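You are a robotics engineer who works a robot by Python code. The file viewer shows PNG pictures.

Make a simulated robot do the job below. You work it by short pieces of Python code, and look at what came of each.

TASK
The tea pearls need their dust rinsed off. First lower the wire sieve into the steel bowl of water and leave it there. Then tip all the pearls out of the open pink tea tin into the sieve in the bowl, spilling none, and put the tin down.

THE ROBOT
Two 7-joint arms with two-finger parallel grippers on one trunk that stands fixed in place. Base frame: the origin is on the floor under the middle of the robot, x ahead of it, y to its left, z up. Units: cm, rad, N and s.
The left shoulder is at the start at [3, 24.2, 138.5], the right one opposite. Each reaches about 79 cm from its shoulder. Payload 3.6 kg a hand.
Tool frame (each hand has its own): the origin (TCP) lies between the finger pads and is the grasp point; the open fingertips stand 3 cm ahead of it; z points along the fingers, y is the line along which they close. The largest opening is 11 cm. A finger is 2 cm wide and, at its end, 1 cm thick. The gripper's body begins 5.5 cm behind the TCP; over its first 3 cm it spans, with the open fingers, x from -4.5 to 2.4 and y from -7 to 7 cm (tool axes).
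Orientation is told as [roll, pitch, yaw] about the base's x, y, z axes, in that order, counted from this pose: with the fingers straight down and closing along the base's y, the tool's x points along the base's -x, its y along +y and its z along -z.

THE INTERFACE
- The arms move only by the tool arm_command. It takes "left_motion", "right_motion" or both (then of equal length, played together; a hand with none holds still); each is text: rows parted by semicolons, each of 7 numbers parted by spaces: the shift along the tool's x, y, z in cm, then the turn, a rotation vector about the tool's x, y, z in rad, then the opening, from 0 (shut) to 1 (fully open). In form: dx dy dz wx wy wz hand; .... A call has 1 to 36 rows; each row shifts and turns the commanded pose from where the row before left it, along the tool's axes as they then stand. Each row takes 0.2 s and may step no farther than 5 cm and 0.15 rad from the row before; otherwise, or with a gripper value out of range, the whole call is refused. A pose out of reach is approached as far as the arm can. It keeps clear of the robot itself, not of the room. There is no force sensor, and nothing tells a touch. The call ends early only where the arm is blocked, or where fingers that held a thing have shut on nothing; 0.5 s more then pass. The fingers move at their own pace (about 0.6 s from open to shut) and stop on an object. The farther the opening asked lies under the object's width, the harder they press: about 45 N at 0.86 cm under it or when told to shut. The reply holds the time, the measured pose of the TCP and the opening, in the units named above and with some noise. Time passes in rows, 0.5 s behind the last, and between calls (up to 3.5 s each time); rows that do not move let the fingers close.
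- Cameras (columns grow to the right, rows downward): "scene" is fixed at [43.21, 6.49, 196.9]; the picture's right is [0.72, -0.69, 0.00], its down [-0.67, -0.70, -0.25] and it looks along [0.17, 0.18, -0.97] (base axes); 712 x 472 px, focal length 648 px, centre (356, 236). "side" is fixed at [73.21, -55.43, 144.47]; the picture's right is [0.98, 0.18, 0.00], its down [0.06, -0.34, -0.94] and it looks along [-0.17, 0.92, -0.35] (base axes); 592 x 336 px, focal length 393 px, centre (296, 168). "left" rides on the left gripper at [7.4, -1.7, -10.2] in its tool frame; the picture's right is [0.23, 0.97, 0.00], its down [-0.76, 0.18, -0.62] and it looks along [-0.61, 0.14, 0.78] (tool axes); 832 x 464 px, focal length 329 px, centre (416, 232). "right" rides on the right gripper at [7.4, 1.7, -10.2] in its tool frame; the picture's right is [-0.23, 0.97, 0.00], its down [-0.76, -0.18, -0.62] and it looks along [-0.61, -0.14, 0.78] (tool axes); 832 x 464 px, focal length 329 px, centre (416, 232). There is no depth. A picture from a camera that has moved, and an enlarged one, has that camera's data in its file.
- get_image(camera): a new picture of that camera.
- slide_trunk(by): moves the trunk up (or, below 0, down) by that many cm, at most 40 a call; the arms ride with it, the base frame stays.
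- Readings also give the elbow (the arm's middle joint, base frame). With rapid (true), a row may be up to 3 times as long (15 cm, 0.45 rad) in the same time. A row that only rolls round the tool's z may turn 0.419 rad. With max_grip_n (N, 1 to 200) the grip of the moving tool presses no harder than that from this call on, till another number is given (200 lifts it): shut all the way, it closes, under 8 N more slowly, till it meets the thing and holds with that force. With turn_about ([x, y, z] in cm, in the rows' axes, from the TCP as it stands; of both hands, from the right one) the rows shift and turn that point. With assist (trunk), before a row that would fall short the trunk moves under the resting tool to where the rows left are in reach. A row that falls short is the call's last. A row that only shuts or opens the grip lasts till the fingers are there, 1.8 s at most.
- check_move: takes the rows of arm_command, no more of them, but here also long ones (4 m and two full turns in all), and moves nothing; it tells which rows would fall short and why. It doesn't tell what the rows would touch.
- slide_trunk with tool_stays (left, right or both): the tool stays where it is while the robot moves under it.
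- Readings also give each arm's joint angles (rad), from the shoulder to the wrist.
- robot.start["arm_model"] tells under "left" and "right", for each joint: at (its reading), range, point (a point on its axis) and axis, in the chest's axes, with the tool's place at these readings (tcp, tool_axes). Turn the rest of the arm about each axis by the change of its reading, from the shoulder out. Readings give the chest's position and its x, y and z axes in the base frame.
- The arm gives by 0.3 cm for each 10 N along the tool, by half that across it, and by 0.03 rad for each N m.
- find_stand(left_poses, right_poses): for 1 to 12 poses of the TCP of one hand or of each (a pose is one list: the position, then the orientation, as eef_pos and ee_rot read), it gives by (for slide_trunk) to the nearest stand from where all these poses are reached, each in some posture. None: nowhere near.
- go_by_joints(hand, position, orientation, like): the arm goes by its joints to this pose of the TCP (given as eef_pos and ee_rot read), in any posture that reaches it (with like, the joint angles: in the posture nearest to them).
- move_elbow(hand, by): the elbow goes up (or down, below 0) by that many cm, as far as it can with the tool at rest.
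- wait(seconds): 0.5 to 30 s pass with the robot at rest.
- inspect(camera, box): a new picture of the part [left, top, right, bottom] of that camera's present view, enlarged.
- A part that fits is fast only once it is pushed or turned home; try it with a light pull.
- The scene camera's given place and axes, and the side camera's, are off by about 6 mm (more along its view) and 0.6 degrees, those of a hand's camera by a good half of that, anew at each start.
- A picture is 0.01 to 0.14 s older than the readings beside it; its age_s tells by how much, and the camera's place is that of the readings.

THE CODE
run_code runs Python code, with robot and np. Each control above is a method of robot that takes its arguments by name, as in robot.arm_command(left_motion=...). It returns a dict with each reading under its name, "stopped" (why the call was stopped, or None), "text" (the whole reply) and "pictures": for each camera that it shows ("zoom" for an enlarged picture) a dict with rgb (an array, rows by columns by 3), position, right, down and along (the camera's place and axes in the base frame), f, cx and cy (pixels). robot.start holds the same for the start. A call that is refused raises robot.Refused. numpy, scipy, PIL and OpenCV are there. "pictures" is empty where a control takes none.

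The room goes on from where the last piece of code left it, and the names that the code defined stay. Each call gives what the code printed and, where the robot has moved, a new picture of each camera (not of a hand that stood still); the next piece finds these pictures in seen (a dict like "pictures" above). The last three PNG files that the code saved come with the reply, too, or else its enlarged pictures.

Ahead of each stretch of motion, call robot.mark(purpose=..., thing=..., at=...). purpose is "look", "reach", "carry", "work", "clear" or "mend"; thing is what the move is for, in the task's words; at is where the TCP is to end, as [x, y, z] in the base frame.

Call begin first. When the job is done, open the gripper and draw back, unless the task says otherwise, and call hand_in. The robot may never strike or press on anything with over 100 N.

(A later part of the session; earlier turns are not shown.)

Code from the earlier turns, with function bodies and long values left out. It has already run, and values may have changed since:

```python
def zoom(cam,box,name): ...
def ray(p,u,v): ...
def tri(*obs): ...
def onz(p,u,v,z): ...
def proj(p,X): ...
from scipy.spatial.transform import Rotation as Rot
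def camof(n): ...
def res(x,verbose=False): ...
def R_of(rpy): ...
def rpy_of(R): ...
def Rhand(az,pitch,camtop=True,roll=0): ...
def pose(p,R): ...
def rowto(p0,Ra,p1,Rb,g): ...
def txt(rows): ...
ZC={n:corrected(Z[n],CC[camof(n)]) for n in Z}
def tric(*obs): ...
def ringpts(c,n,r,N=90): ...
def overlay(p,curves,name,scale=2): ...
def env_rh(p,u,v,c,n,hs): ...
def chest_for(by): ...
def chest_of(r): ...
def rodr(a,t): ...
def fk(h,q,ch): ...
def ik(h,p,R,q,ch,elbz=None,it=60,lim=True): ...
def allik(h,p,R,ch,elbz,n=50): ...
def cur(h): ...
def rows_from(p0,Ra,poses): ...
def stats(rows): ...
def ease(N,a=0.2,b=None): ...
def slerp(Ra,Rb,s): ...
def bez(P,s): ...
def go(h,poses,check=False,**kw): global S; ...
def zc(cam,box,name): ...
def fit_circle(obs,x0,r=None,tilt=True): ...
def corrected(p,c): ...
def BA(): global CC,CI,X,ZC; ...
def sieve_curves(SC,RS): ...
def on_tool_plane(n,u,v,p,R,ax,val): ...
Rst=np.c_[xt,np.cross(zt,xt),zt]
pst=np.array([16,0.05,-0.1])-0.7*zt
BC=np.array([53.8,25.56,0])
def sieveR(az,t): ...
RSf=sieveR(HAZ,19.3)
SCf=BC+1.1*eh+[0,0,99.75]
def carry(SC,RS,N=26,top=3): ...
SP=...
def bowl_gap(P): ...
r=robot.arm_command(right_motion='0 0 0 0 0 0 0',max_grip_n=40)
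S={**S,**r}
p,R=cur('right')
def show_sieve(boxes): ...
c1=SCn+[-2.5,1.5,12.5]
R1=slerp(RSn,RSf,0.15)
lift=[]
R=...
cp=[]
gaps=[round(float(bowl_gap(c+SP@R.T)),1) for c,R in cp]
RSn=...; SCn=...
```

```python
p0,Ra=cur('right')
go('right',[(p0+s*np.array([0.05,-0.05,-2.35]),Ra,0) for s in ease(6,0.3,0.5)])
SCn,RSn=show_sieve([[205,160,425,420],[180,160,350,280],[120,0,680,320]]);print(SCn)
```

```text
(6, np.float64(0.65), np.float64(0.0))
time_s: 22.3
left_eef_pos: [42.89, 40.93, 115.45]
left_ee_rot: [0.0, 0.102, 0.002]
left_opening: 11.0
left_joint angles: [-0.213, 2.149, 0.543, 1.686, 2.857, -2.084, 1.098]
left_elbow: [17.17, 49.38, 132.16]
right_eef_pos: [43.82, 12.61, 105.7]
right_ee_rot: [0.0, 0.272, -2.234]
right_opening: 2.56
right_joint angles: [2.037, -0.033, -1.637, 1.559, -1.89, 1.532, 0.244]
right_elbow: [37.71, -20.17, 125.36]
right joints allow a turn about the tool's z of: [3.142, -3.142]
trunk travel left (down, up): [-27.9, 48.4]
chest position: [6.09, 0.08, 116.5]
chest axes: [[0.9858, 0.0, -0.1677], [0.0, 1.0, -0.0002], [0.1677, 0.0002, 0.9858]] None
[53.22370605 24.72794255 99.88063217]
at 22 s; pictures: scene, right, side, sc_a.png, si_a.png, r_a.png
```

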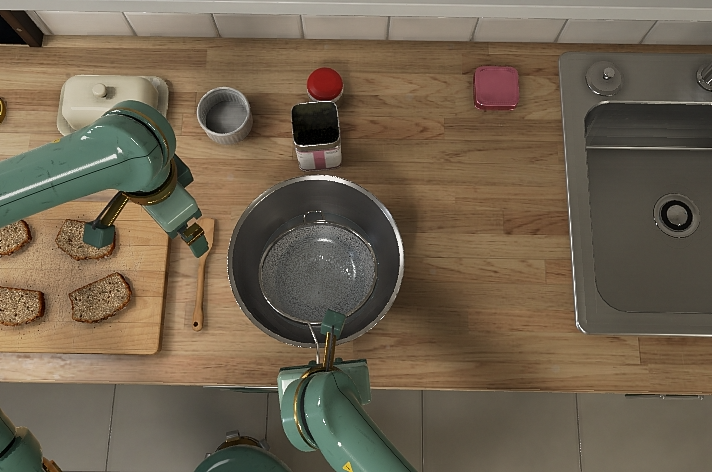

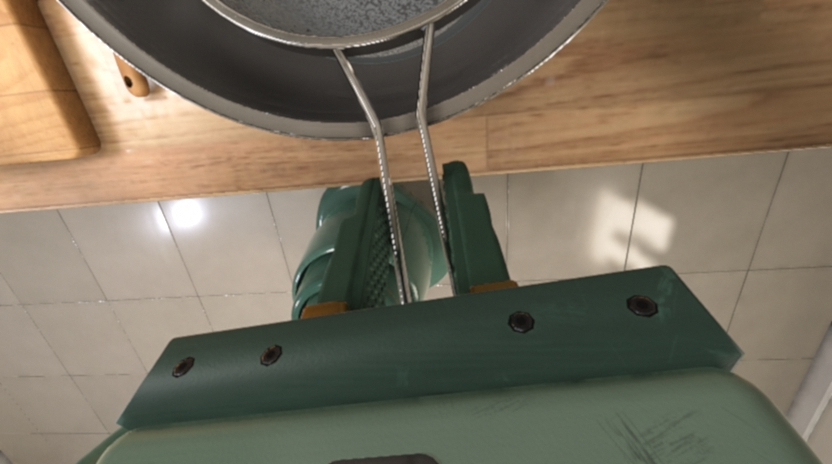

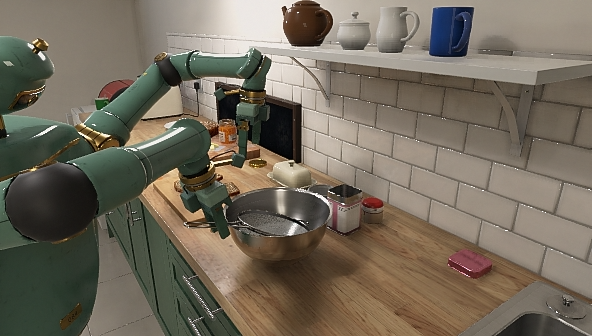

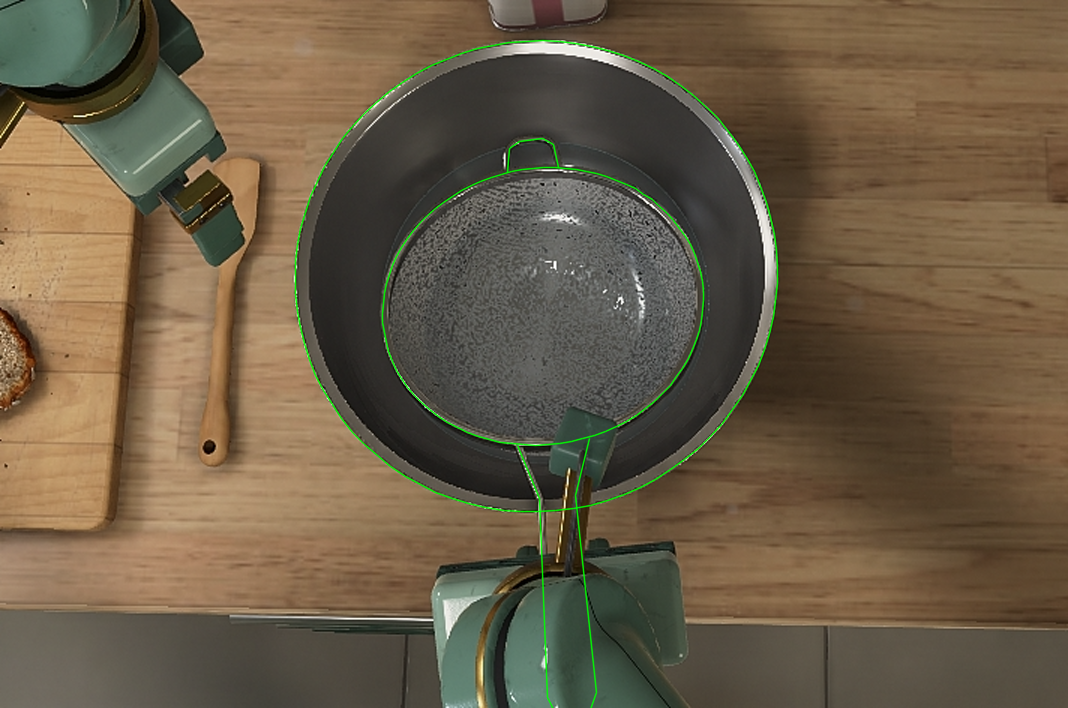

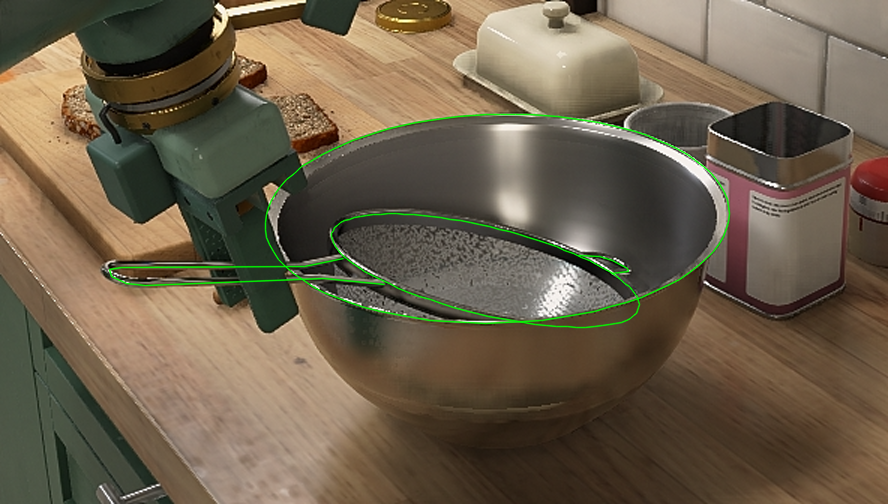

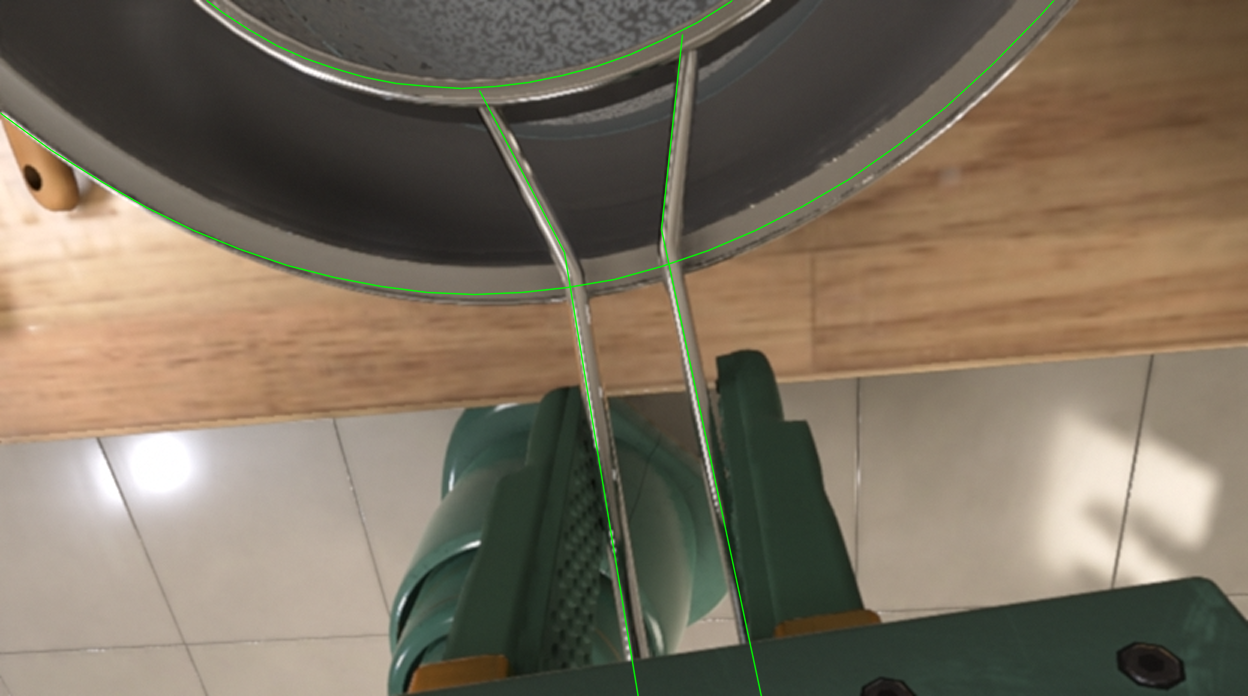

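```python
robot.mark(purpose='clear',thing='wire sieve',at=[48,-14,120])
p0,Ra=cur('right')
go('right',[(p0+[0,0,-0.15],Ra,0),(p0+[0,0,-0.2],Ra,0.3),(p0+[0,0,-0.2],Ra,0.55)])
show_sieve([[205,160,425,420],[180,160,350,280],[120,0,680,320]]);
```

```text
(3, np.float64(0.15), np.float64(0.0))
time_s: 23.5
left_eef_pos: [42.88, 40.94, 115.46]
left_ee_rot: [0.0, 0.102, 0.002]
left_opening: 11.0
left_joint angles: [-0.213, 2.149, 0.543, 1.686, 2.857, -2.084, 1.098]
left_elbow: [17.17, 49.38, 132.16]
right_eef_pos: [43.71, 12.62, 105.6]
right_ee_rot: [-0.002, 0.27, -2.234]
right_opening: 6.06
right_joint angles: [2.033, -0.033, -1.639, 1.555, -1.89, 1.531, 0.241]
right_elbow: [37.84, -20.4, 125.13]
right joints allow a turn about the tool's z of: [3.142, -3.142]
trunk travel left (down, up): [-27.9, 48.4]
chest position: [6.07, 0.08, 116.5]
chest axes: [[0.9859, 0.0, -0.1675], [0.0, 1.0, -0.0002], [0.1675, 0.0002, 0.9859]] None
at 24 s; pictures: scene, right, side, sc_a.png, si_a.png, r_a.png
```

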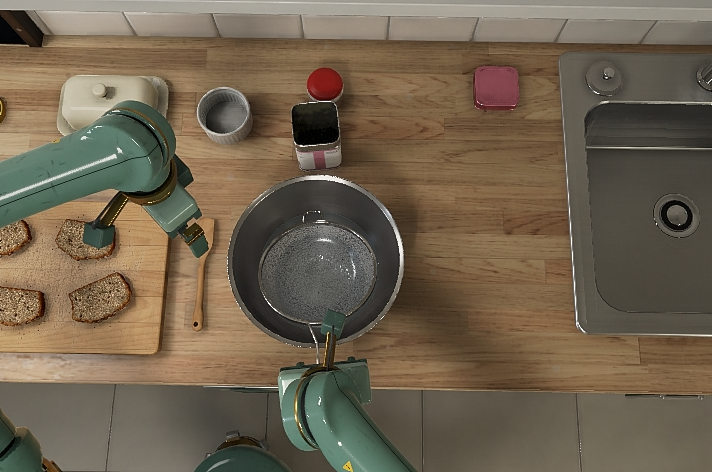

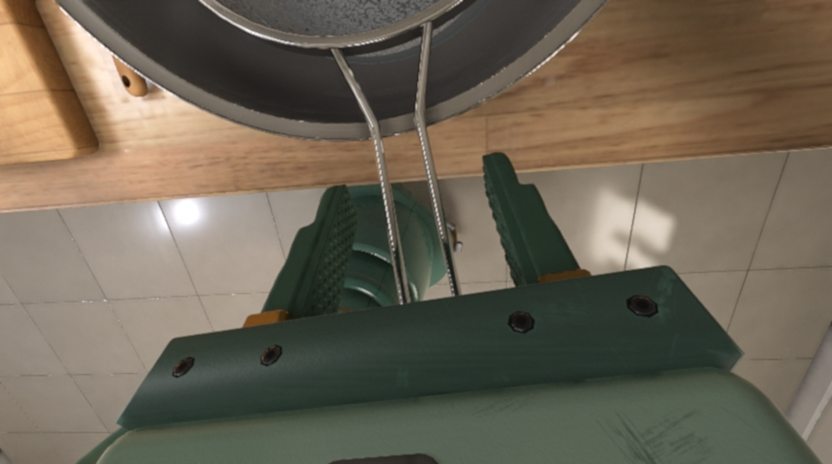

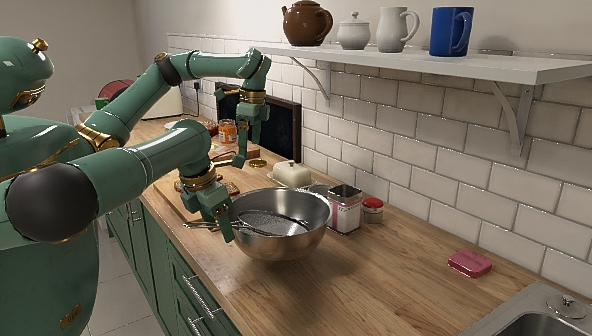

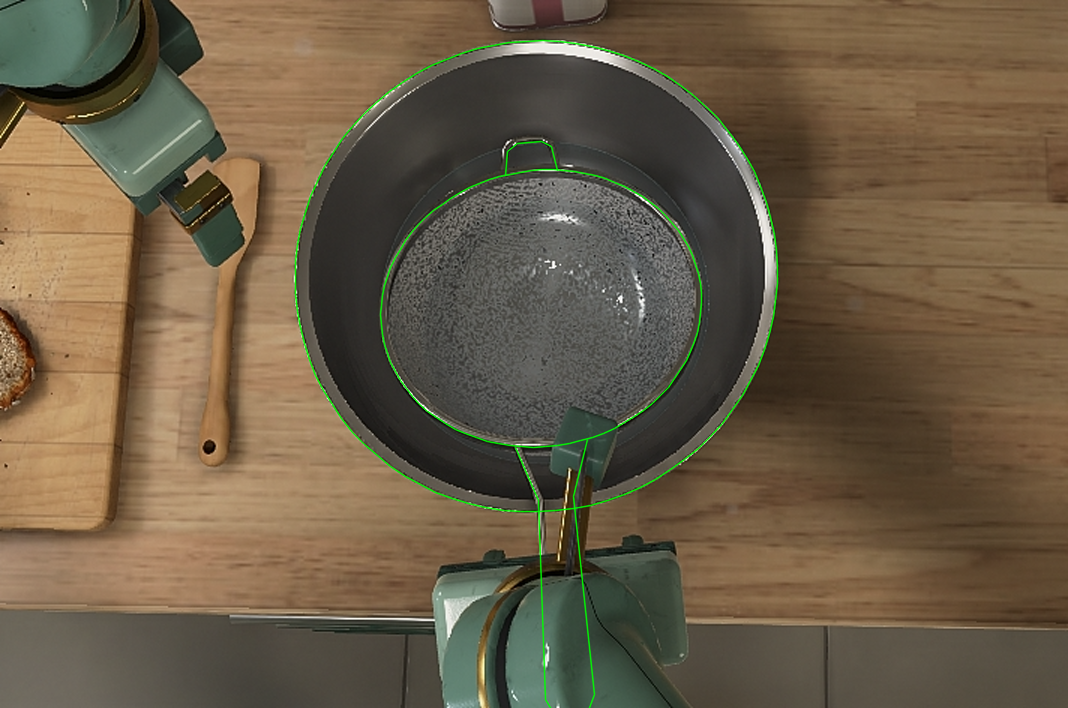

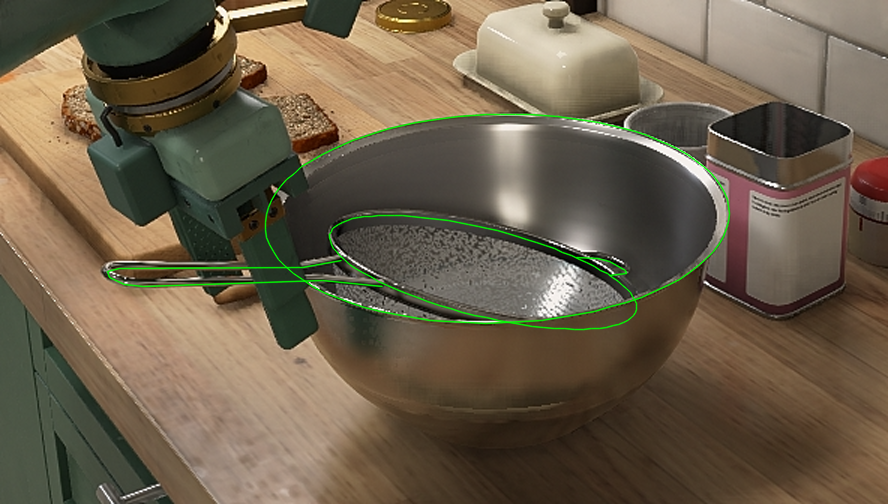

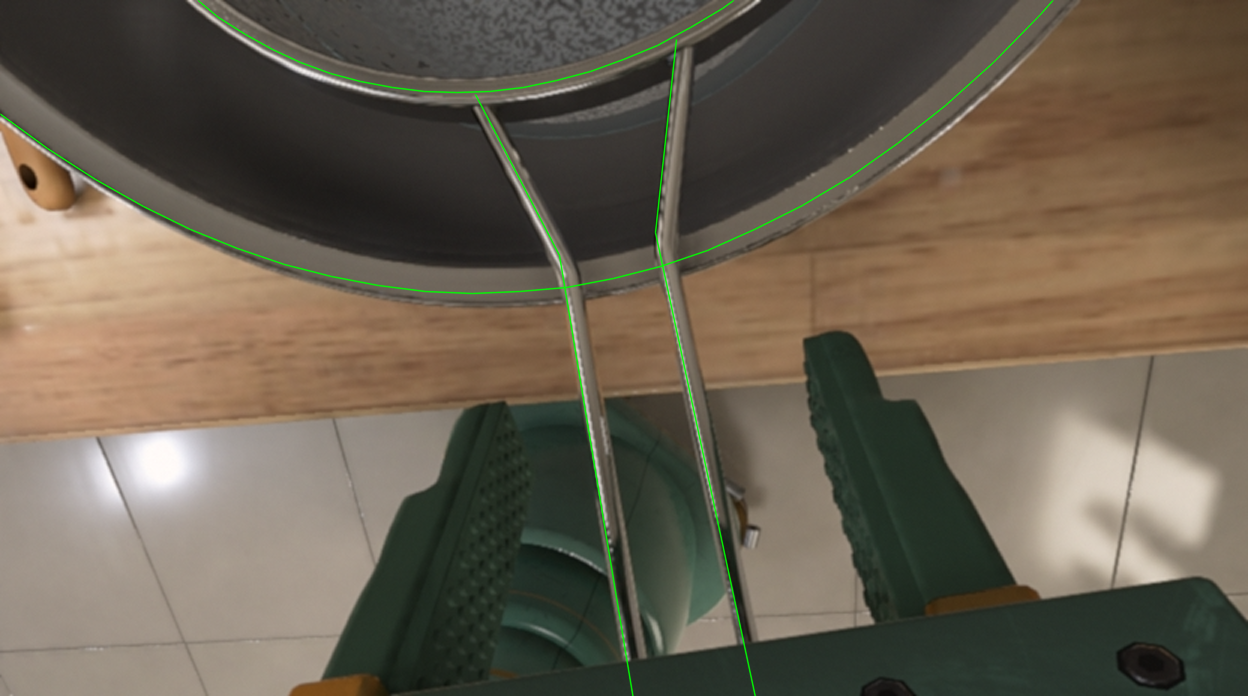

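```python
p0,Ra=cur('right');pk=np.array([42,-9,116.])
robot.mark(purpose='clear',thing='wire sieve',at=[42,-9,116])
path=[(bez([p0,p0-12*Ra[:,2],p0+[-2,-6,12],pk],s),Ra,0.55+0.45*np.clip((s-.2)/.5,0,1)) for s in ease(13,0.35,0.3)]
go('right',path)
zc('scene',[205,160,425,420],'sc_in');zc('side',[175,165,345,275],'si_in');zc('scene',[270,55,380,185],'sc_tin3');
```

```text
(13, np.float64(3.55), np.float64(0.0))
time_s: 26.6
left_eef_pos: [42.88, 40.93, 115.46]
left_ee_rot: [0.0, 0.102, 0.002]
left_opening: 11.0
left_joint angles: [-0.213, 2.15, 0.543, 1.686, 2.857, -2.082, 1.098]
left_elbow: [17.17, 49.38, 132.16]
right_eef_pos: [42.09, -8.84, 116.1]
right_ee_rot: [-0.004, 0.267, -2.234]
right_opening: 10.96
right_joint angles: [2.243, 0.637, -1.543, 1.99, -1.726, 1.758, -0.061]
right_elbow: [31.26, -40.53, 129.43]
right joints allow a turn about the tool's z of: [3.142, -2.967]
trunk travel left (down, up): [-27.9, 48.4]
chest position: [6.07, 0.07, 116.5]
chest axes: [[0.9859, 0.0, -0.1675], [0.0, 1.0, -0.0002], [0.1675, 0.0002, 0.9859]] None
at 27 s; pictures: scene, right, side, sc_in.png, si_in.png, sc_tin3.png
```

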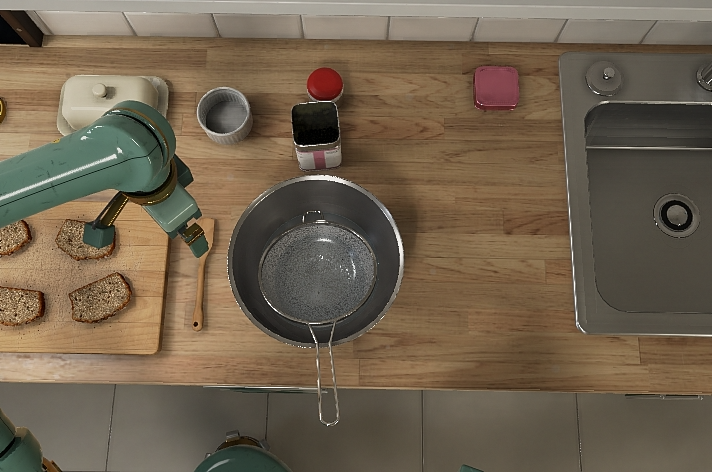

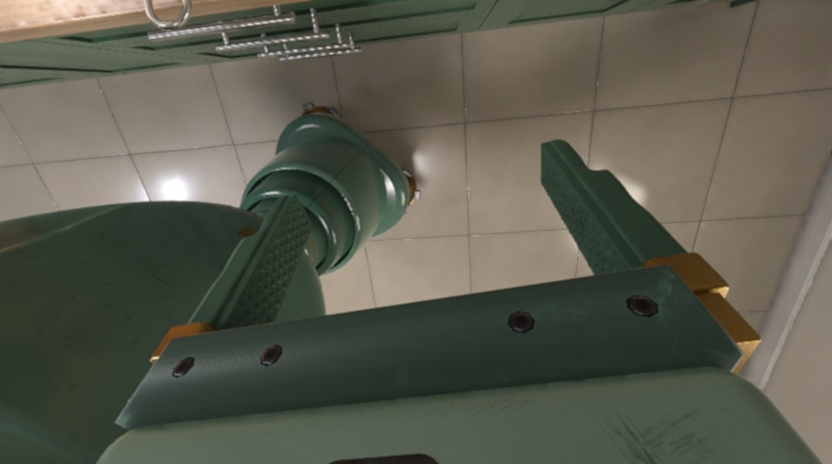

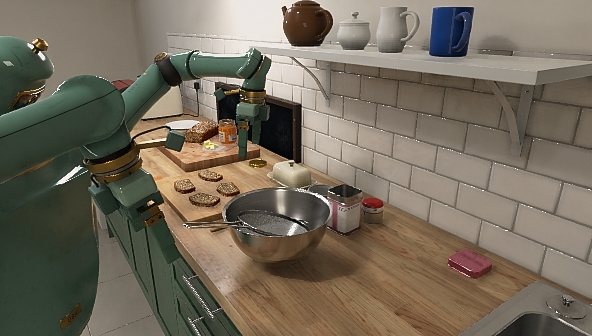

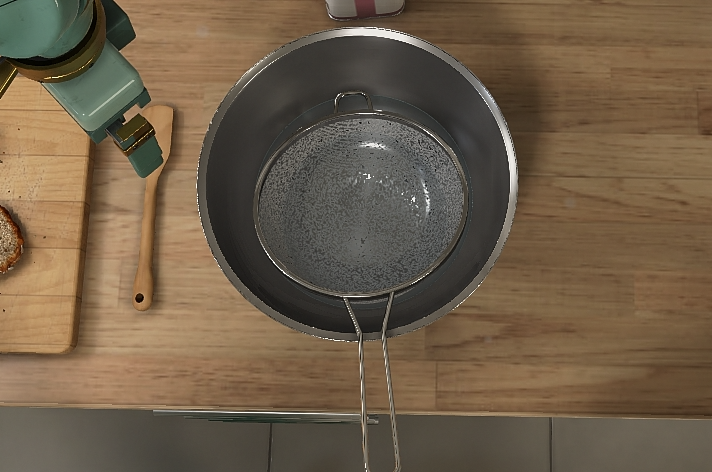

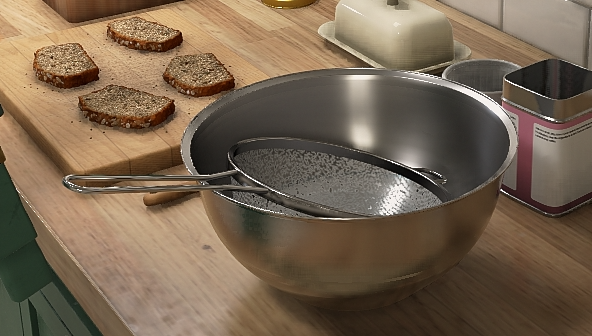

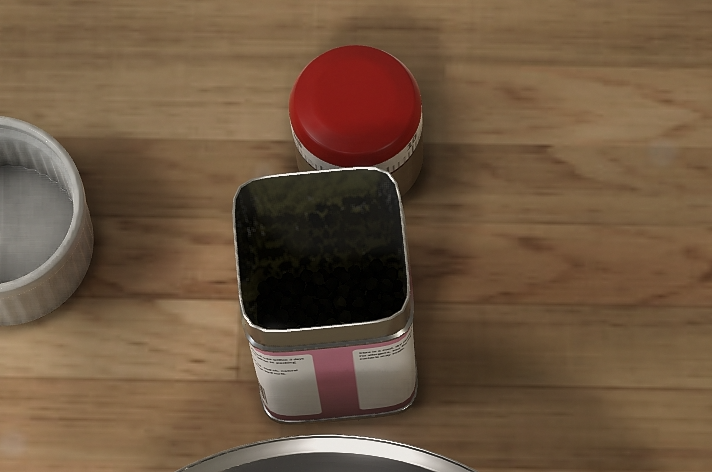

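```python
SCb,SNb=fit_circle({'sc_in':[(254,210),(469,203),(360,112),(365,298),(285,141),(437,138),(287,271),(440,268)],
 'si_in':[(228,153),(268,137),(350,148),(400,163),(245,177),(300,200),(350,213)]},[53.2,24.7,99.9,.2,.25,8.9])
RSb=sieveR(-127.5,19);SPW=SCb+SP@RSb.T
TC=np.array([68.69,41.75,91.0]);TH=11.2;TAZ=-38.2
def Rz(a): return Rot.from_euler('z',a,degrees=True).as_matrix()
def sq(hw,rc,z):
    out=[]
    for k in range(4):
        for a in np.radians(np.linspace(0,90,5)): out.append(Rz(90*k)@[hw-rc+rc*np.cos(a),hw-rc+rc*np.sin(a),z])
    return np.array(out+[out[0]])
def tin_curves(c,R): return [c+sq(*a)@R.T for a in((3.52,1.1,TH),(3.65,1.15,TH-1.9),(3.65,1.15,0.1))]
for n in('sc_tin3','si_tin','l_tin'): overlay(ZC[n],tin_curves(TC,Rz(TAZ))+[ringpts(np.array([76.3,48.3,94.6]),np.array([0,0,1.]),3.0)],'o_'+n,1.5)
def boxp(a,b,d=0.8):
    g=np.array(np.meshgrid(*[np.linspace(x,y,max(2,int(abs(y-x)/d)+1)) for x,y in zip(a,b)])).reshape(3,-1).T
    return g[(np.isclose(g,a)|np.isclose(g,b)).any(1)]
def handpts(w):
    P={'fing':np.vstack([boxp([-1.05,s*w/2,1],[1.05,s*(w/2+1),3]) for s in(-1,1)]+[boxp([-1.1,s*w/2,-6.5],[1.1,s*(w/2+1.55),1]) for s in(-1,1)]),
    'body':np.vstack([boxp([-2.4,-5.8,-10.8],[2.4,5.8,-5.5],1.2),boxp([-4.5,-2.3,-10.2],[-2.4,2.3,-6.3])]),
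    'wrist':np.vstack([ringpts(np.array([0,0,z]),np.array([0,0,1.]),r,20) for z,r in((-11,4.3),(-13.5,4.3),(-16,5.5),(-19,7),(-22,6))]),
    'cam':np.vstack([boxp([6.6,-3.6,-13.4],[10.3,-.2,-9.6],1.2),boxp([3.5,-2.3,-13],[7,0,-11.5],1.2)])}
    return P
def cyl_gap(P,c,r,top):
    dr=np.linalg.norm(P[:,:2]-c,axis=1)-r;dz=P[:,2]-top
    return (np.hypot(np.maximum(dr,0),np.maximum(dz,0))+np.minimum(np.maximum(dr,dz),0)).min()
from scipy.spatial import cKDTree
stree=cKDTree(SPW)
def gaps_of(P,tin=False):
    g={'bowl':bowl_gap(P),'sieve':stree.query(P)[0].min(),'timer':cyl_gap(P,[76.3,48.3],3.0,96.7),'ram':cyl_gap(P,[60.6,56.4],4.2,96.1),
       'butter':min(cyl_gap(P,c,5.5,99) for c in([48,72.3],[51.5,68.8],[44.5,75.8])),'ctr':P[:,2].min()-91}
    if tin: g['tin']=cyl_gap(P,TC[:2],4.7,102.2)
    return g
def worst(g): k=min(g,key=g.get);return '%s %.1f'%(k,g[k])
TP=np.vstack([sq(3.65,1.15,z) for z in np.linspace(0,TH,16)])
Rtt=Rhand(0,25);ptt=np.array([-0.8,0,6.4])
GT=TC+Rz(TAZ)@ptt;RGT=Rz(TAZ)@Rtt
for k,P in handpts(9.3).items(): print(k,{a:round(float(b),1) for a,b in gaps_of(GT+P@RGT.T).items()})
ch=chest_of(S)
for ez in(112,118,122):
    for q,e in allik('left',GT,RGT,ch,ez,40): print(q.round(2),e.round(1))
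```

```text
c [ 53.15  24.59 100.19] n [0.203 0.246 0.948] tilt 18.6 az 50.5 r 8.9 rms 0.098
fing {'bowl': 4.1, 'sieve': 6.3, 'timer': 1.1, 'ram': 5.1, 'butter': 18.0, 'ctr': 4.2}
body {'bowl': 3.8, 'sieve': 7.9, 'timer': 6.5, 'ram': 2.0, 'butter': 13.8, 'ctr': 5.0}
wrist {'bowl': 6.8, 'sieve': 12.7, 'timer': 12.1, 'ram': 2.8, 'butter': 5.9, 'ctr': 7.2}
cam {'bowl': 10.5, 'sieve': 16.9, 'timer': 13.2, 'ram': 9.8, 'butter': 16.9, 'ctr': 14.4}
[ 1.52  1.01 -1.58  0.98 -0.6   0.8  -1.61] [ 26.6  49.1 112. ]
[ 1.62  0.08  1.78  0.98  0.18 -1.98  1.94] [ 38.6  29.7 112. ]
[ 1.62  0.08  1.78  0.98  2.01  1.98 -2.5 ] [ 38.6  29.7 112. ]
[ 1.93  0.89 -2.45  0.98  0.26  0.81 -2.06] [ 29.   47.4 118. ]
[ 1.86  0.2   2.28  0.98 -0.46 -1.72  1.6 ] [ 38.1  32.6 118. ]
[ 1.93  0.89 -2.45  0.98 -2.46 -0.81  1.5 ] [ 29.   47.4 118. ]
[ 1.86  0.2   2.28  0.98  1.63  1.72 -2.59] [ 38.1  32.6 118. ]
at 27 s; pictures: o_sc_tin3.png, o_si_tin.png, o_l_tin.png
```

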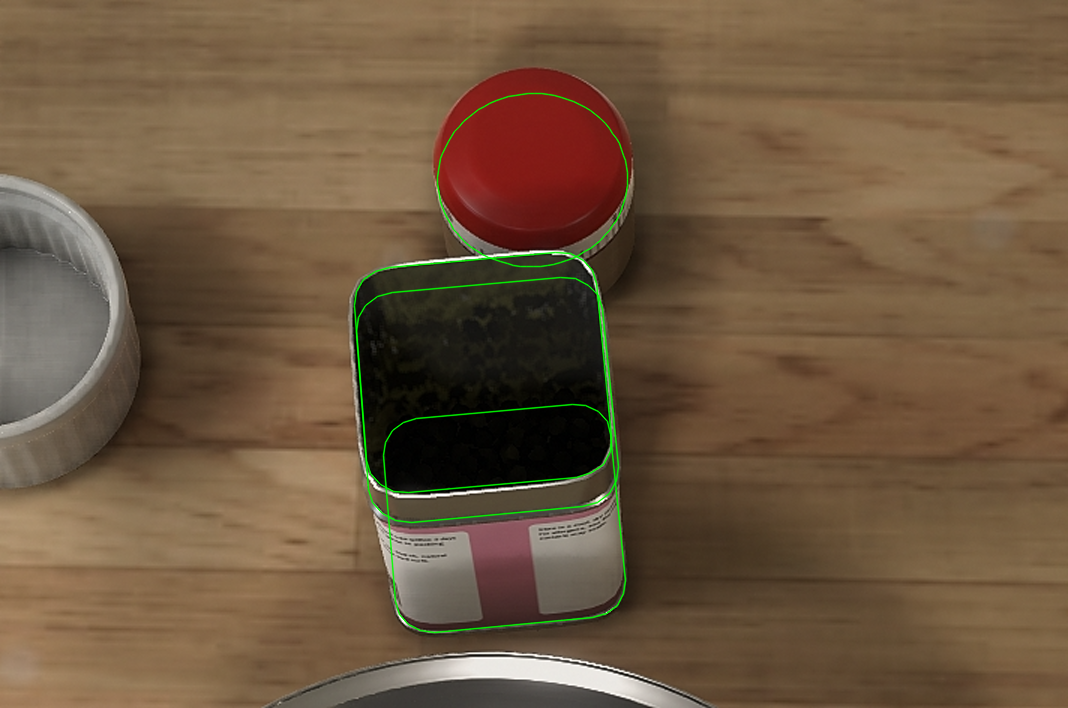

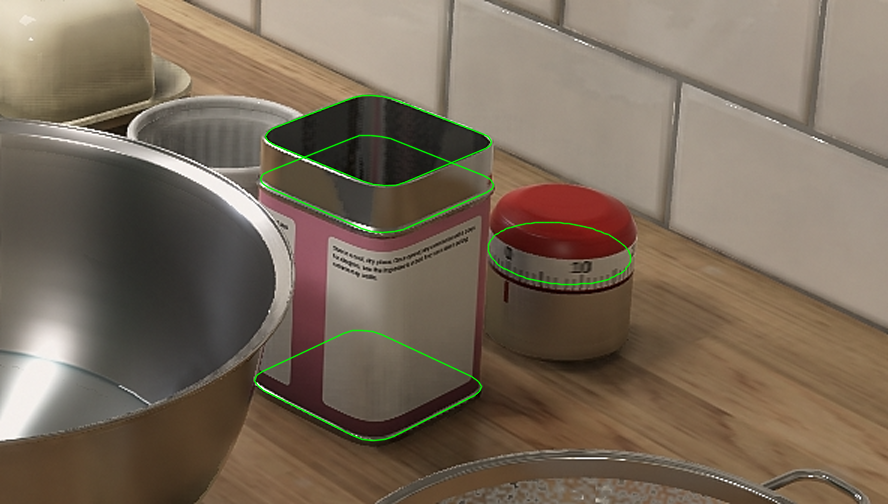

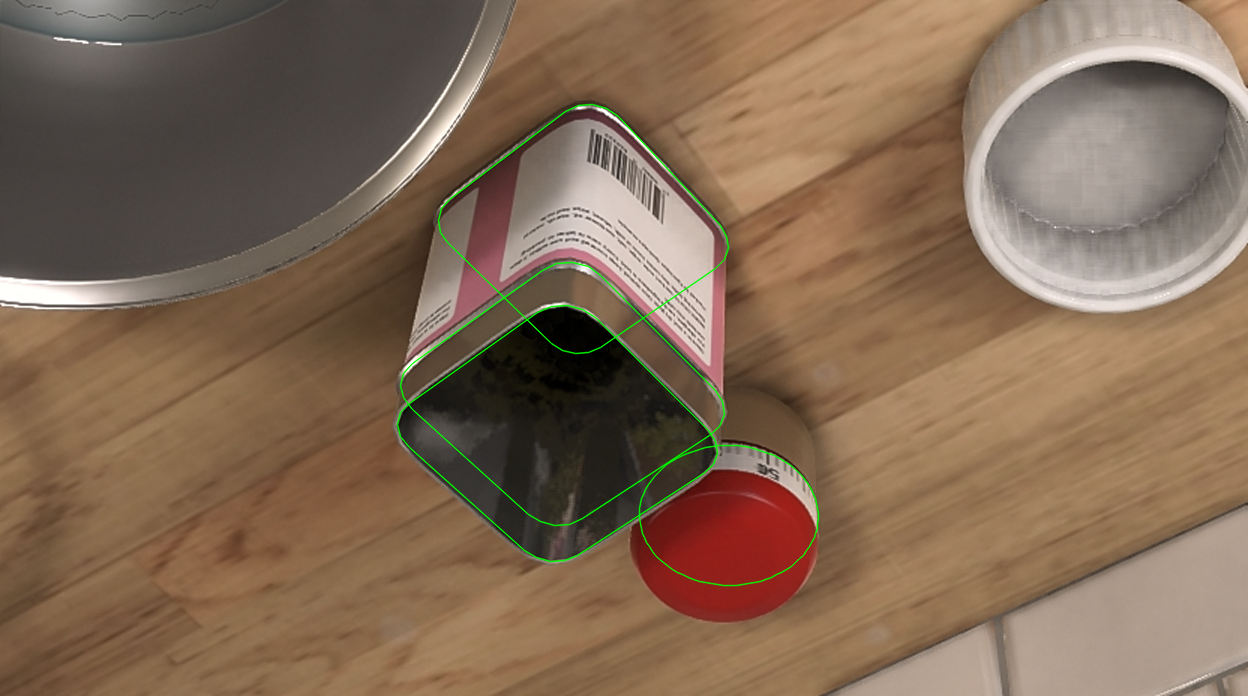

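```python
from scipy.interpolate import PchipInterpolator as PC
BETA=45
pt=np.array([np.sin(np.radians(BETA)),-np.cos(np.radians(BETA)),0]);kt=np.cross([0,0,1],pt)
LIP=4.55*pt+[0,0,TH]
def tinR(paz,T): return Rz(paz-(BETA-90))@rodr(kt,np.radians(T))
low=SPW[np.argsort(SPW[:,2])[:40]].mean(0);print('basket low',low.round(1))
def hand_of(c,R): return c+R@ptt,R@Rtt
def pour_pose(T,paz,aim):
    d=np.array([np.cos(np.radians(paz)),np.sin(np.radians(paz)),0])
    z=PC([70,80,90,100,110,120,130,140],[109,106.9,105,103.3,102.3,102.2,103.3,105])(T)
    back=PC([70,90,105,120,140],[1.5,2.0,2.6,3.0,2.6])(T)
    R=tinR(paz,T);lip=np.r_[aim,0]-back*d+[0,0,z];return lip-R@LIP,R
HP=handpts(7.2)
def report(seq,q,every=1):
    for i,(c,R) in enumerate(seq):
        p,Rh=hand_of(c,R);q,e,P=ik('left',p,Rh,q,ch)
        if i%every==0 or i==len(seq)-1:
            print('T%3.0f'%np.degrees(np.arccos(np.clip(R[2,2],-1,1))),p.round(1),q.round(2),'e%.3f'%e,'elb',P[3].round(0),'| tin',worst(gaps_of(c+TP@R.T)),*['|%s %s'%(k,worst(gaps_of(p+Q@Rh.T))) for k,Q in HP.items()])
    return q
def carry_tin(c0,R0_,paz,aim,T1=75,N=26):
    c1,R1=pour_pose(T1,paz,aim);m=np.array([0,0,TH/2]);a=c0+R0_@m;b=c1+R1@m;out=[]
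    paz0=np.degrees(np.arctan2(*(R0_@pt)[1::-1]))
    for s in ease(N,0.25,0.25):
        w=np.clip((s-0.2)/0.75,0,1);w=w*w*(3-2*w);v=np.clip((s-0.35)/0.65,0,1);v=v*v*(2-v)
        R=tinR(paz0+(paz-paz0)*w,T1*v);out.append((bez([a,a+[0,0,10],a+[-1,-1,19],b+[3,4,3],b],s)-R@m,R))
    return out
AIM=np.array([53.5,25.0])
qg=np.array([1.7,0.98,-1.95,0.98,-0.2,0.75,-1.8])
for paz in(-150,-165):
    print(paz);q=report(carry_tin(TC,Rz(TAZ),paz,AIM),qg,3);q=report([pour_pose(T,paz,AIM) for T in range(80,141,5)],q,2)
```

```text
basket low [53.6 25.3 91.8]
-150
T  0 [68.1 42.2 97.6] [ 1.72  0.99 -1.98  0.98 -0.23  0.77 -1.79] e0.000 elb [ 27.  49. 115.] | tin ctr 0.2 |fing timer 2.1 |body ram 2.1 |wrist ram 2.9 |cam ram 9.9
T  0 [68.  42.2 99.9] [ 1.8   1.   -2.01  1.02 -0.27  0.77 -1.72] e0.000 elb [ 27.  49. 116.] | tin ctr 2.5 |fing timer 2.5 |body bowl 3.5 |wrist ram 5.1 |cam bowl 11.3
T  0 [ 67.8  41.9 104.6] [ 1.95  1.03 -2.09  1.09 -0.35  0.77 -1.59] e0.000 elb [ 26.  50. 119.] | tin timer 4.0 |fing bowl 3.4 |body bowl 3.8 |wrist bowl 8.3 |cam bowl 13.6
T  0 [ 67.1  40.9 109.2] [ 2.05  1.   -2.11  1.03 -0.43  0.97 -1.62] e0.000 elb [ 26.  49. 121.] | tin bowl 3.8 |fing bowl 4.5 |body bowl 6.7 |wrist bowl 11.3 |cam bowl 16.9
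T  7 [ 66.1  39.  112.3] [ 2.07  0.86 -2.13  0.78 -0.59  1.43 -1.92] e0.000 elb [ 30.  46. 122.] | tin bowl 2.4 |fing bowl 6.1 |body bowl 9.7 |wrist bowl 14.6 |cam bowl 19.7
T 25 [ 64.6  36.3 113.8] [ 2.15  0.74 -2.18  0.71 -0.8   1.67 -2.31] e0.000 elb [ 31.  44. 124.] | tin bowl 2.3 |fing bowl 6.4 |body bowl 11.0 |wrist bowl 16.6 |cam bowl 20.9
T 48 [ 62.5  33.  113.6] [ 2.3   0.83 -2.2   1.1  -0.95  1.41 -2.43] e0.000 elb [ 28.  46. 127.] | tin bowl 2.0 |fing bowl 5.8 |body bowl 10.5 |wrist bowl 16.2 |cam bowl 20.3
T 67 [ 60.6  30.4 112.4] [ 2.41  0.96 -2.23  1.49 -1.11  1.03 -2.3 ] e0.000 elb [ 25.  48. 127.] | tin bowl 1.8 |fing bowl 5.2 |body bowl 9.2 |wrist bowl 14.5 |cam bowl 18.6
T 75 [ 59.8  29.3 111.7] [ 2.47  0.99 -2.29  1.66 -1.24  0.86 -2.15] e0.000 elb [ 23.  49. 127.] | tin bowl 1.8 |fing bowl 5.3 |body bowl 8.6 |wrist bowl 13.5 |cam sieve 16.5
T 75 [ 59.8  29.3 111.6] [ 2.47  1.   -2.29  1.66 -1.25  0.85 -2.13] e0.000 elb [ 23.  49. 127.] | tin bowl 1.8 |fing bowl 5.3 |body bowl 8.6 |wrist bowl 13.4 |cam sieve 16.3
T 80 [ 59.6  29.2 111.1] [ 2.5   1.01 -2.33  1.74 -1.35  0.75 -2.04] e0.000 elb [ 23.  50. 127.] | tin bowl 1.6 |fing bowl 4.8 |body bowl 8.1 |wrist bowl 12.6 |cam sieve 14.5
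T 90 [ 59.1  28.9 110.1] [ 2.57  1.02 -2.45  1.88 -1.64  0.57 -1.76] e0.000 elb [ 22.  50. 128.] | tin bowl 1.4 |fing bowl 4.2 |body bowl 7.2 |wrist bowl 10.9 |cam sieve 11.1
T100 [ 58.6  28.6 109.2] [ 2.59  1.04 -2.51  2.   -2.17  0.5  -1.34] e0.000 elb [ 21.  50. 128.] | tin bowl 1.7 |fing bowl 3.7 |body bowl 6.3 |wrist bowl 9.0 |cam sieve 7.7
T110 [ 58.   28.3 108.7] [ 2.48  1.12 -2.42  2.1  -2.66  0.62 -1.13] e0.000 elb [ 21.  51. 125.] | tin bowl 2.4 |fing bowl 3.8 |body bowl 5.3 |wrist bowl 7.4 |cam sieve 4.9
T120 [ 57.2  27.8 109. ] [ 1.47  1.25 -1.28  2.19 -2.86  0.94 -1.58] e0.000 elb [ 20.  53. 114.] | tin bowl 4.0 |fing bowl 4.6 |body bowl 4.5 |wrist bowl 6.1 |cam bowl 2.8
T130 [ 56.1  27.1 110.3] [ 0.5   1.31 -0.32  2.29 -2.86  0.93 -1.78] e0.259 elb [ 15.  51. 101.] | tin bowl 6.4 |fing bowl 6.4 |body bowl 4.5 |wrist bowl 5.4 |cam bowl 1.4
T140 [ 54.7  26.4 112. ] [ 0.36  0.72  0.02  2.36 -2.86  1.19 -2.58] e0.274 elb [ 14.  51. 101.] | tin sieve 7.2 |fing bowl 7.6 |body bowl 4.9 |wrist bowl 5.3 |cam bowl 0.6
-165
T  0 [68.1 42.2 97.6] [ 1.72  0.99 -1.98  0.98 -0.23  0.77 -1.79] e0.000 elb [ 27.  49. 115.] | tin ctr 0.2 |fing timer 2.1 |body ram 2.1 |wrist ram 2.9 |cam ram 9.9
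T  0 [68.  42.2 99.9] [ 1.8   1.   -2.01  1.02 -0.27  0.77 -1.72] e0.000 elb [ 27.  49. 116.] | tin ctr 2.5 |fing timer 2.5 |body bowl 3.5 |wrist ram 5.1 |cam bowl 11.3
T  0 [ 67.8  41.8 104.6] [ 1.95  1.03 -2.09  1.09 -0.35  0.76 -1.59] e0.000 elb [ 26.  50. 119.] | tin timer 4.0 |fing bowl 3.4 |body bowl 3.7 |wrist bowl 8.3 |cam bowl 13.6
T  0 [ 67.3  40.7 109.2] [ 2.04  0.98 -2.1   1.   -0.43  1.02 -1.65] e0.000 elb [ 27.  49. 120.] | tin bowl 3.6 |fing bowl 4.4 |body bowl 6.8 |wrist bowl 11.4 |cam bowl 16.9
T  7 [ 66.4  38.4 112.3] [ 2.01  0.75 -2.12  0.57 -0.61  1.66 -2.09] e0.000 elb [ 32.  44. 121.] | tin bowl 2.2 |fing bowl 6.1 |body bowl 9.8 |wrist bowl 14.9 |cam bowl 19.8
T 25 [ 65.1  35.2 113.8] [ 1.98  0.52 -2.05  0.22 -1.04  2.15 -2.71] e0.200 elb [ 38.  33. 120.] | tin bowl 2.3 |fing bowl 6.4 |body bowl 11.2 |wrist bowl 16.8 |cam bowl 20.9
T 48 [ 63.3  31.5 113.6] [ 2.14  0.71 -2.03  0.83 -1.08  1.74 -2.78] e0.000 elb [ 32.  43. 125.] | tin bowl 2.1 |fing bowl 5.8 |body bowl 10.6 |wrist bowl 16.3 |cam bowl 20.2
T 67 [ 61.5  28.7 112.4] [ 2.2   0.9  -1.98  1.3  -1.13  1.3  -2.68] e0.000 elb [ 28.  47. 125.] | tin bowl 1.8 |fing bowl 5.3 |body bowl 9.2 |wrist bowl 14.5 |cam bowl 18.6
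T 75 [ 60.7  27.6 111.7] [ 2.21  0.97 -1.98  1.48 -1.2   1.1  -2.57] e0.000 elb [ 26.  48. 124.] | tin bowl 1.7 |fing bowl 5.2 |body bowl 8.6 |wrist bowl 13.5 |cam bowl 16.5
T 75 [ 60.7  27.5 111.6] [ 2.21  0.97 -1.98  1.49 -1.2   1.09 -2.56] e0.000 elb [ 26.  49. 124.] | tin bowl 1.7 |fing bowl 5.2 |body bowl 8.6 |wrist bowl 13.4 |cam bowl 16.4
T 80 [ 60.4  27.4 111.1] [ 2.22  1.01 -1.98  1.58 -1.25  0.98 -2.51] e0.000 elb [ 25.  49. 124.] | tin bowl 1.5 |fing bowl 4.8 |body bowl 8.1 |wrist bowl 12.6 |cam bowl 14.6
T 90 [ 59.9  27.3 110.1] [ 2.22  1.09 -2.02  1.73 -1.39  0.77 -2.39] e0.000 elb [ 23.  51. 123.] | tin bowl 1.4 |fing bowl 4.1 |body bowl 7.2 |wrist bowl 10.9 |cam bowl 11.2
T100 [ 59.4  27.2 109.2] [ 2.23  1.14 -2.07  1.86 -1.6   0.57 -2.22] e0.000 elb [ 22.  52. 122.] | tin bowl 1.7 |fing bowl 3.6 |body bowl 6.3 |wrist bowl 9.0 |cam bowl 7.9
T110 [ 58.7  27.  108.7] [ 2.22  1.2  -2.11  1.97 -2.    0.43 -1.9 ] e0.000 elb [ 21.  52. 121.] | tin bowl 2.4 |fing bowl 3.7 |body bowl 5.4 |wrist bowl 7.5 |cam bowl 5.1
T120 [ 57.8  26.7 109. ] [ 2.09  1.26 -2.    2.07 -2.51  0.41 -1.58] e0.000 elb [ 20.  53. 119.] | tin bowl 3.9 |fing bowl 4.5 |body bowl 4.6 |wrist bowl 6.1 |cam bowl 2.8
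T130 [ 56.5  26.4 110.3] [ 1.78  1.33 -1.68  2.16 -2.86  0.47 -1.47] e0.000 elb [ 18.  54. 116.] | tin sieve 6.3 |fing bowl 6.4 |body bowl 4.6 |wrist bowl 5.3 |cam bowl 1.4
T140 [ 55.1  26.  112. ] [ 0.81  1.24 -0.61  2.24 -2.86  0.58 -1.88] e0.000 elb [ 17.  53. 108.] | tin sieve 6.8 |fing bowl 7.6 |body bowl 5.0 |wrist bowl 5.2 |cam bowl 0.7
at 27 s; pictures: none, as the robot has not moved
```

```python
def setgrasp(theta,beta,p):
    global Rtt,ptt,BETA,pt,kt,GT,RGT
    Rtt=Rhand(0,theta);ptt=np.array(p,float);BETA=beta
    pt=np.array([np.sin(np.radians(BETA)),-np.cos(np.radians(BETA)),0]);kt=np.cross([0,0,1],pt)
    GT=TC+Rz(TAZ)@ptt;RGT=Rz(TAZ)@Rtt
LIP=np.array([3.25,-3.15,TH])
def tinR(haz,T):
    R=rodr(kt,np.radians(T));a=R@Rtt[:,2];return Rz(haz-np.degrees(np.arctan2(a[1],a[0])))@R
def pour_pose(T,haz,aim):
    R=tinR(haz+PC([0,70,140],[-10,-10,4])(T),T);d=R[:,2]*[1,1,0];d/=np.linalg.norm(d)
    z=PC([70,80,90,100,110,120,130,140],[109.6,107.3,105.2,103.4,102.4,102.6,104.3,106.6])(T)
    back=PC([70,90,105,120,140],[1.5,2.0,2.5,2.8,2.5])(T)
    lip=np.r_[aim,0]-back*d+[0,0,z];return lip-R@LIP,R
def haz_of(R): a=R@Rtt[:,2];return np.degrees(np.arctan2(a[1],a[0]))
def carry_tin(c0,R0_,haz,aim,T1=75,N=26):
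    c1,R1=pour_pose(T1,haz,aim);m=np.array([0,0,TH/2]);a=c0+R0_@m;b=c1+R1@m;out=[]
    h0,h1=haz_of(R0_),haz_of(R1)
    for s in ease(N,0.25,0.25):
        w=np.clip((s-0.2)/0.75,0,1);w=w*w*(3-2*w);v=np.clip((s-0.35)/0.65,0,1);v=v*v*(2-v)
        R=tinR(h0+(h1-h0)*w,T1*v);out.append((bez([a,a+[0,0,10],a+[-.5,-.5,20],b+[3,4,4],b],s)-R@m,R))
    return out
for th,be,haz in((23,58,-15),(23,58,-5)):
    setgrasp(th,be,[-0.8,0,6.6])
    print(th,be,haz,[round(float(np.degrees(np.arctan2(*pour_pose(T,haz,AIM)[1][1::-1,2])))) for T in(80,100,120,135)])
    q=report(carry_tin(TC,Rz(TAZ),haz,AIM),qg,4);q=report([pour_pose(T,haz,AIM) for T in range(80,141,5)],q,2)
```

```text
23 58 -15 [-142, -159, -163, -162]
T  0 [68.1 42.2 97.8] [ 1.7   1.   -1.94  0.98 -0.2   0.77 -1.83] e0.000 elb [ 27.  49. 114.] | tin ctr 0.2 |fing timer 2.1 |body ram 2.0 |wrist ram 2.7 |cam ram 9.7
T  0 [ 68.   42.2 101.5] [ 1.82  1.02 -2.    1.04 -0.26  0.77 -1.72] e0.000 elb [ 27.  49. 116.] | tin timer 3.3 |fing timer 3.5 |body bowl 3.7 |wrist ram 6.2 |cam bowl 11.9
T  0 [ 67.4  41.5 108.4] [ 2.05  1.06 -2.11  1.15 -0.39  0.74 -1.5 ] e0.000 elb [ 25.  50. 120.] | tin bowl 4.3 |fing bowl 4.6 |body bowl 5.7 |wrist bowl 10.0 |cam bowl 15.8
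T  7 [ 65.9  39.3 113.3] [ 2.38  1.04 -2.36  1.34 -0.62  0.65 -1.15] e0.000 elb [ 23.  50. 125.] | tin bowl 3.8 |fing bowl 7.3 |body bowl 9.7 |wrist bowl 13.0 |cam bowl 19.3
T 32 [ 63.6  35.5 115.1] [ 2.62  0.83 -2.57  1.41 -0.97  0.86 -1.03] e0.000 elb [ 24.  46. 132.] | tin bowl 3.2 |fing bowl 7.8 |body bowl 13.0 |wrist bowl 17.1 |cam bowl 22.3
T 62 [ 60.6  31.5 113.7] [ 2.64  0.74 -2.55  1.51 -1.17  1.03 -1.63] e0.000 elb [ 25.  44. 134.] | tin bowl 2.7 |fing bowl 7.1 |body bowl 12.4 |wrist bowl 18.0 |cam sieve 22.1
T 75 [ 59.1  29.9 112.2] [ 2.66  0.79 -2.53  1.65 -1.27  0.95 -1.9 ] e0.000 elb [ 24.  45. 133.] | tin bowl 2.3 |fing bowl 6.1 |body bowl 11.0 |wrist bowl 16.4 |cam sieve 17.5
T 75 [ 59.1  29.9 112.2] [ 2.66  0.79 -2.53  1.65 -1.27  0.94 -1.9 ] e0.000 elb [ 24.  45. 133.] | tin bowl 2.2 |fing bowl 6.0 |body bowl 10.9 |wrist bowl 16.3 |cam sieve 17.3
T 80 [ 59.4  29.  111.5] [ 2.64  0.8  -2.52  1.68 -1.3   0.88 -1.98] e0.000 elb [ 24.  45. 133.] | tin bowl 1.9 |fing bowl 5.5 |body bowl 10.4 |wrist bowl 15.6 |cam sieve 15.5
T 90 [ 59.6  27.6 110.3] [ 2.63  0.82 -2.53  1.77 -1.42  0.71 -2.01] e0.000 elb [ 24.  46. 132.] | tin bowl 1.6 |fing bowl 4.7 |body bowl 9.5 |wrist bowl 13.9 |cam sieve 12.0
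T100 [ 59.3  26.7 109.2] [ 2.63  0.85 -2.56  1.89 -1.7   0.55 -1.84] e0.000 elb [ 24.  47. 132.] | tin bowl 1.7 |fing bowl 4.3 |body bowl 8.3 |wrist bowl 11.9 |cam sieve 8.7
T110 [ 58.6  26.1 108.8] [ 2.61  0.91 -2.56  2.01 -2.2   0.51 -1.51] e0.000 elb [ 23.  48. 130.] | tin bowl 2.5 |fing bowl 4.4 |body bowl 7.6 |wrist bowl 10.0 |cam sieve 5.9
T120 [ 57.7  25.7 109.3] [ 2.54  1.02 -2.47  2.12 -2.65  0.64 -1.34] e0.000 elb [ 22.  50. 128.] | tin bowl 4.4 |fing bowl 5.5 |body bowl 7.3 |wrist bowl 8.7 |cam bowl 4.0
T130 [ 56.5  25.4 111.2] [ 1.96  1.21 -1.76  2.23 -2.86  0.94 -1.68] e0.000 elb [ 21.  52. 119.] | tin sieve 6.1 |fing bowl 7.5 |body bowl 7.6 |wrist bowl 8.3 |cam bowl 3.2
T140 [ 55.1  25.  113.4] [ 0.39  1.06 -0.01  2.37 -2.86  1.27 -2.35] e0.390 elb [ 13.  55. 110.] | tin sieve 7.5 |fing bowl 10.0 |body bowl 8.2 |wrist bowl 8.2 |cam bowl 3.0
23 58 -5 [-132, -149, -153, -152]
T  0 [68.1 42.2 97.8] [ 1.7   1.   -1.94  0.98 -0.2   0.77 -1.83] e0.000 elb [ 27.  49. 114.] | tin ctr 0.2 |fing timer 2.1 |body ram 2.0 |wrist ram 2.7 |cam ram 9.7
T  0 [ 68.   42.2 101.5] [ 1.82  1.02 -2.    1.04 -0.26  0.77 -1.72] e0.000 elb [ 27.  49. 116.] | tin timer 3.3 |fing timer 3.5 |body bowl 3.7 |wrist ram 6.2 |cam bowl 11.9
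T  0 [ 67.4  41.5 108.4] [ 2.06  1.07 -2.11  1.17 -0.39  0.73 -1.49] e0.000 elb [ 25.  50. 120.] | tin bowl 4.3 |fing bowl 4.6 |body bowl 5.7 |wrist bowl 9.9 |cam bowl 15.8
T  7 [ 65.6  39.6 113.3] [ 2.45  1.05 -2.43  1.4  -0.65  0.56 -1.03] e0.000 elb [ 23.  50. 126.] | tin bowl 3.7 |fing bowl 7.3 |body bowl 9.5 |wrist bowl 12.8 |cam bowl 19.2
T 32 [ 62.9  36.2 115.1] [ 2.66  0.86 -2.57  1.49 -1.16  0.82 -0.75] e0.000 elb [ 23.  47. 132.] | tin bowl 3.2 |fing bowl 7.8 |body bowl 13.0 |wrist bowl 17.0 |cam bowl 22.3
T 62 [ 59.7  32.4 113.7] [ 2.69  0.76 -2.56  1.59 -1.31  1.03 -1.35] e0.000 elb [ 24.  45. 134.] | tin bowl 2.7 |fing bowl 7.1 |body bowl 12.4 |wrist bowl 18.0 |cam sieve 22.3
T 75 [ 58.2  30.8 112.2] [ 2.71  0.8  -2.56  1.72 -1.41  0.95 -1.61] e0.000 elb [ 23.  45. 134.] | tin bowl 2.3 |fing bowl 6.1 |body bowl 11.0 |wrist bowl 16.4 |cam sieve 17.4
T 75 [ 58.1  30.8 112.2] [ 2.71  0.8  -2.57  1.73 -1.42  0.94 -1.62] e0.000 elb [ 23.  45. 134.] | tin bowl 2.3 |fing bowl 6.0 |body bowl 10.9 |wrist bowl 16.3 |cam sieve 17.2
T 80 [ 58.6  30.  111.5] [ 2.69  0.8  -2.56  1.75 -1.46  0.88 -1.69] e0.000 elb [ 23.  45. 133.] | tin bowl 1.9 |fing bowl 5.5 |body bowl 10.4 |wrist bowl 15.5 |cam sieve 15.4
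T 90 [ 59.   28.6 110.3] [ 2.67  0.8  -2.57  1.84 -1.63  0.75 -1.68] e0.000 elb [ 24.  46. 133.] | tin bowl 1.6 |fing bowl 4.8 |body bowl 9.5 |wrist bowl 13.8 |cam sieve 11.9
T100 [ 58.9  27.7 109.2] [ 2.65  0.84 -2.57  1.94 -1.97  0.67 -1.5 ] e0.000 elb [ 23.  46. 132.] | tin bowl 1.7 |fing bowl 4.3 |body bowl 8.3 |wrist bowl 11.9 |cam sieve 8.4
T110 [ 58.3  27.  108.8] [ 2.62  0.88 -2.56  2.06 -2.41  0.7  -1.27] e0.000 elb [ 23.  47. 131.] | tin bowl 2.6 |fing bowl 4.5 |body bowl 7.6 |wrist bowl 10.0 |cam sieve 5.6
T120 [ 57.5  26.5 109.3] [ 2.59  0.93 -2.53  2.17 -2.79  0.85 -1.15] e0.000 elb [ 23.  48. 130.] | tin bowl 4.4 |fing bowl 5.5 |body bowl 7.2 |wrist bowl 8.7 |cam sieve 3.8
T130 [ 56.4  25.9 111.2] [ 2.31  1.28 -2.06  2.26 -2.86  1.18 -1.65] e0.300 elb [ 17.  53. 125.] | tin sieve 6.4 |fing bowl 7.5 |body bowl 7.5 |wrist bowl 8.3 |cam bowl 3.2
T140 [ 55.1  25.3 113.4] [ 2.97  1.27 -2.57  2.36 -2.86  1.13 -1.53] e0.384 elb [ 15.  54. 123.] | tin sieve 7.8 |fing bowl 10.0 |body bowl 8.2 |wrist bowl 8.2 |cam bowl 2.9
at 27 s; pictures: none, as the robot has not moved
```

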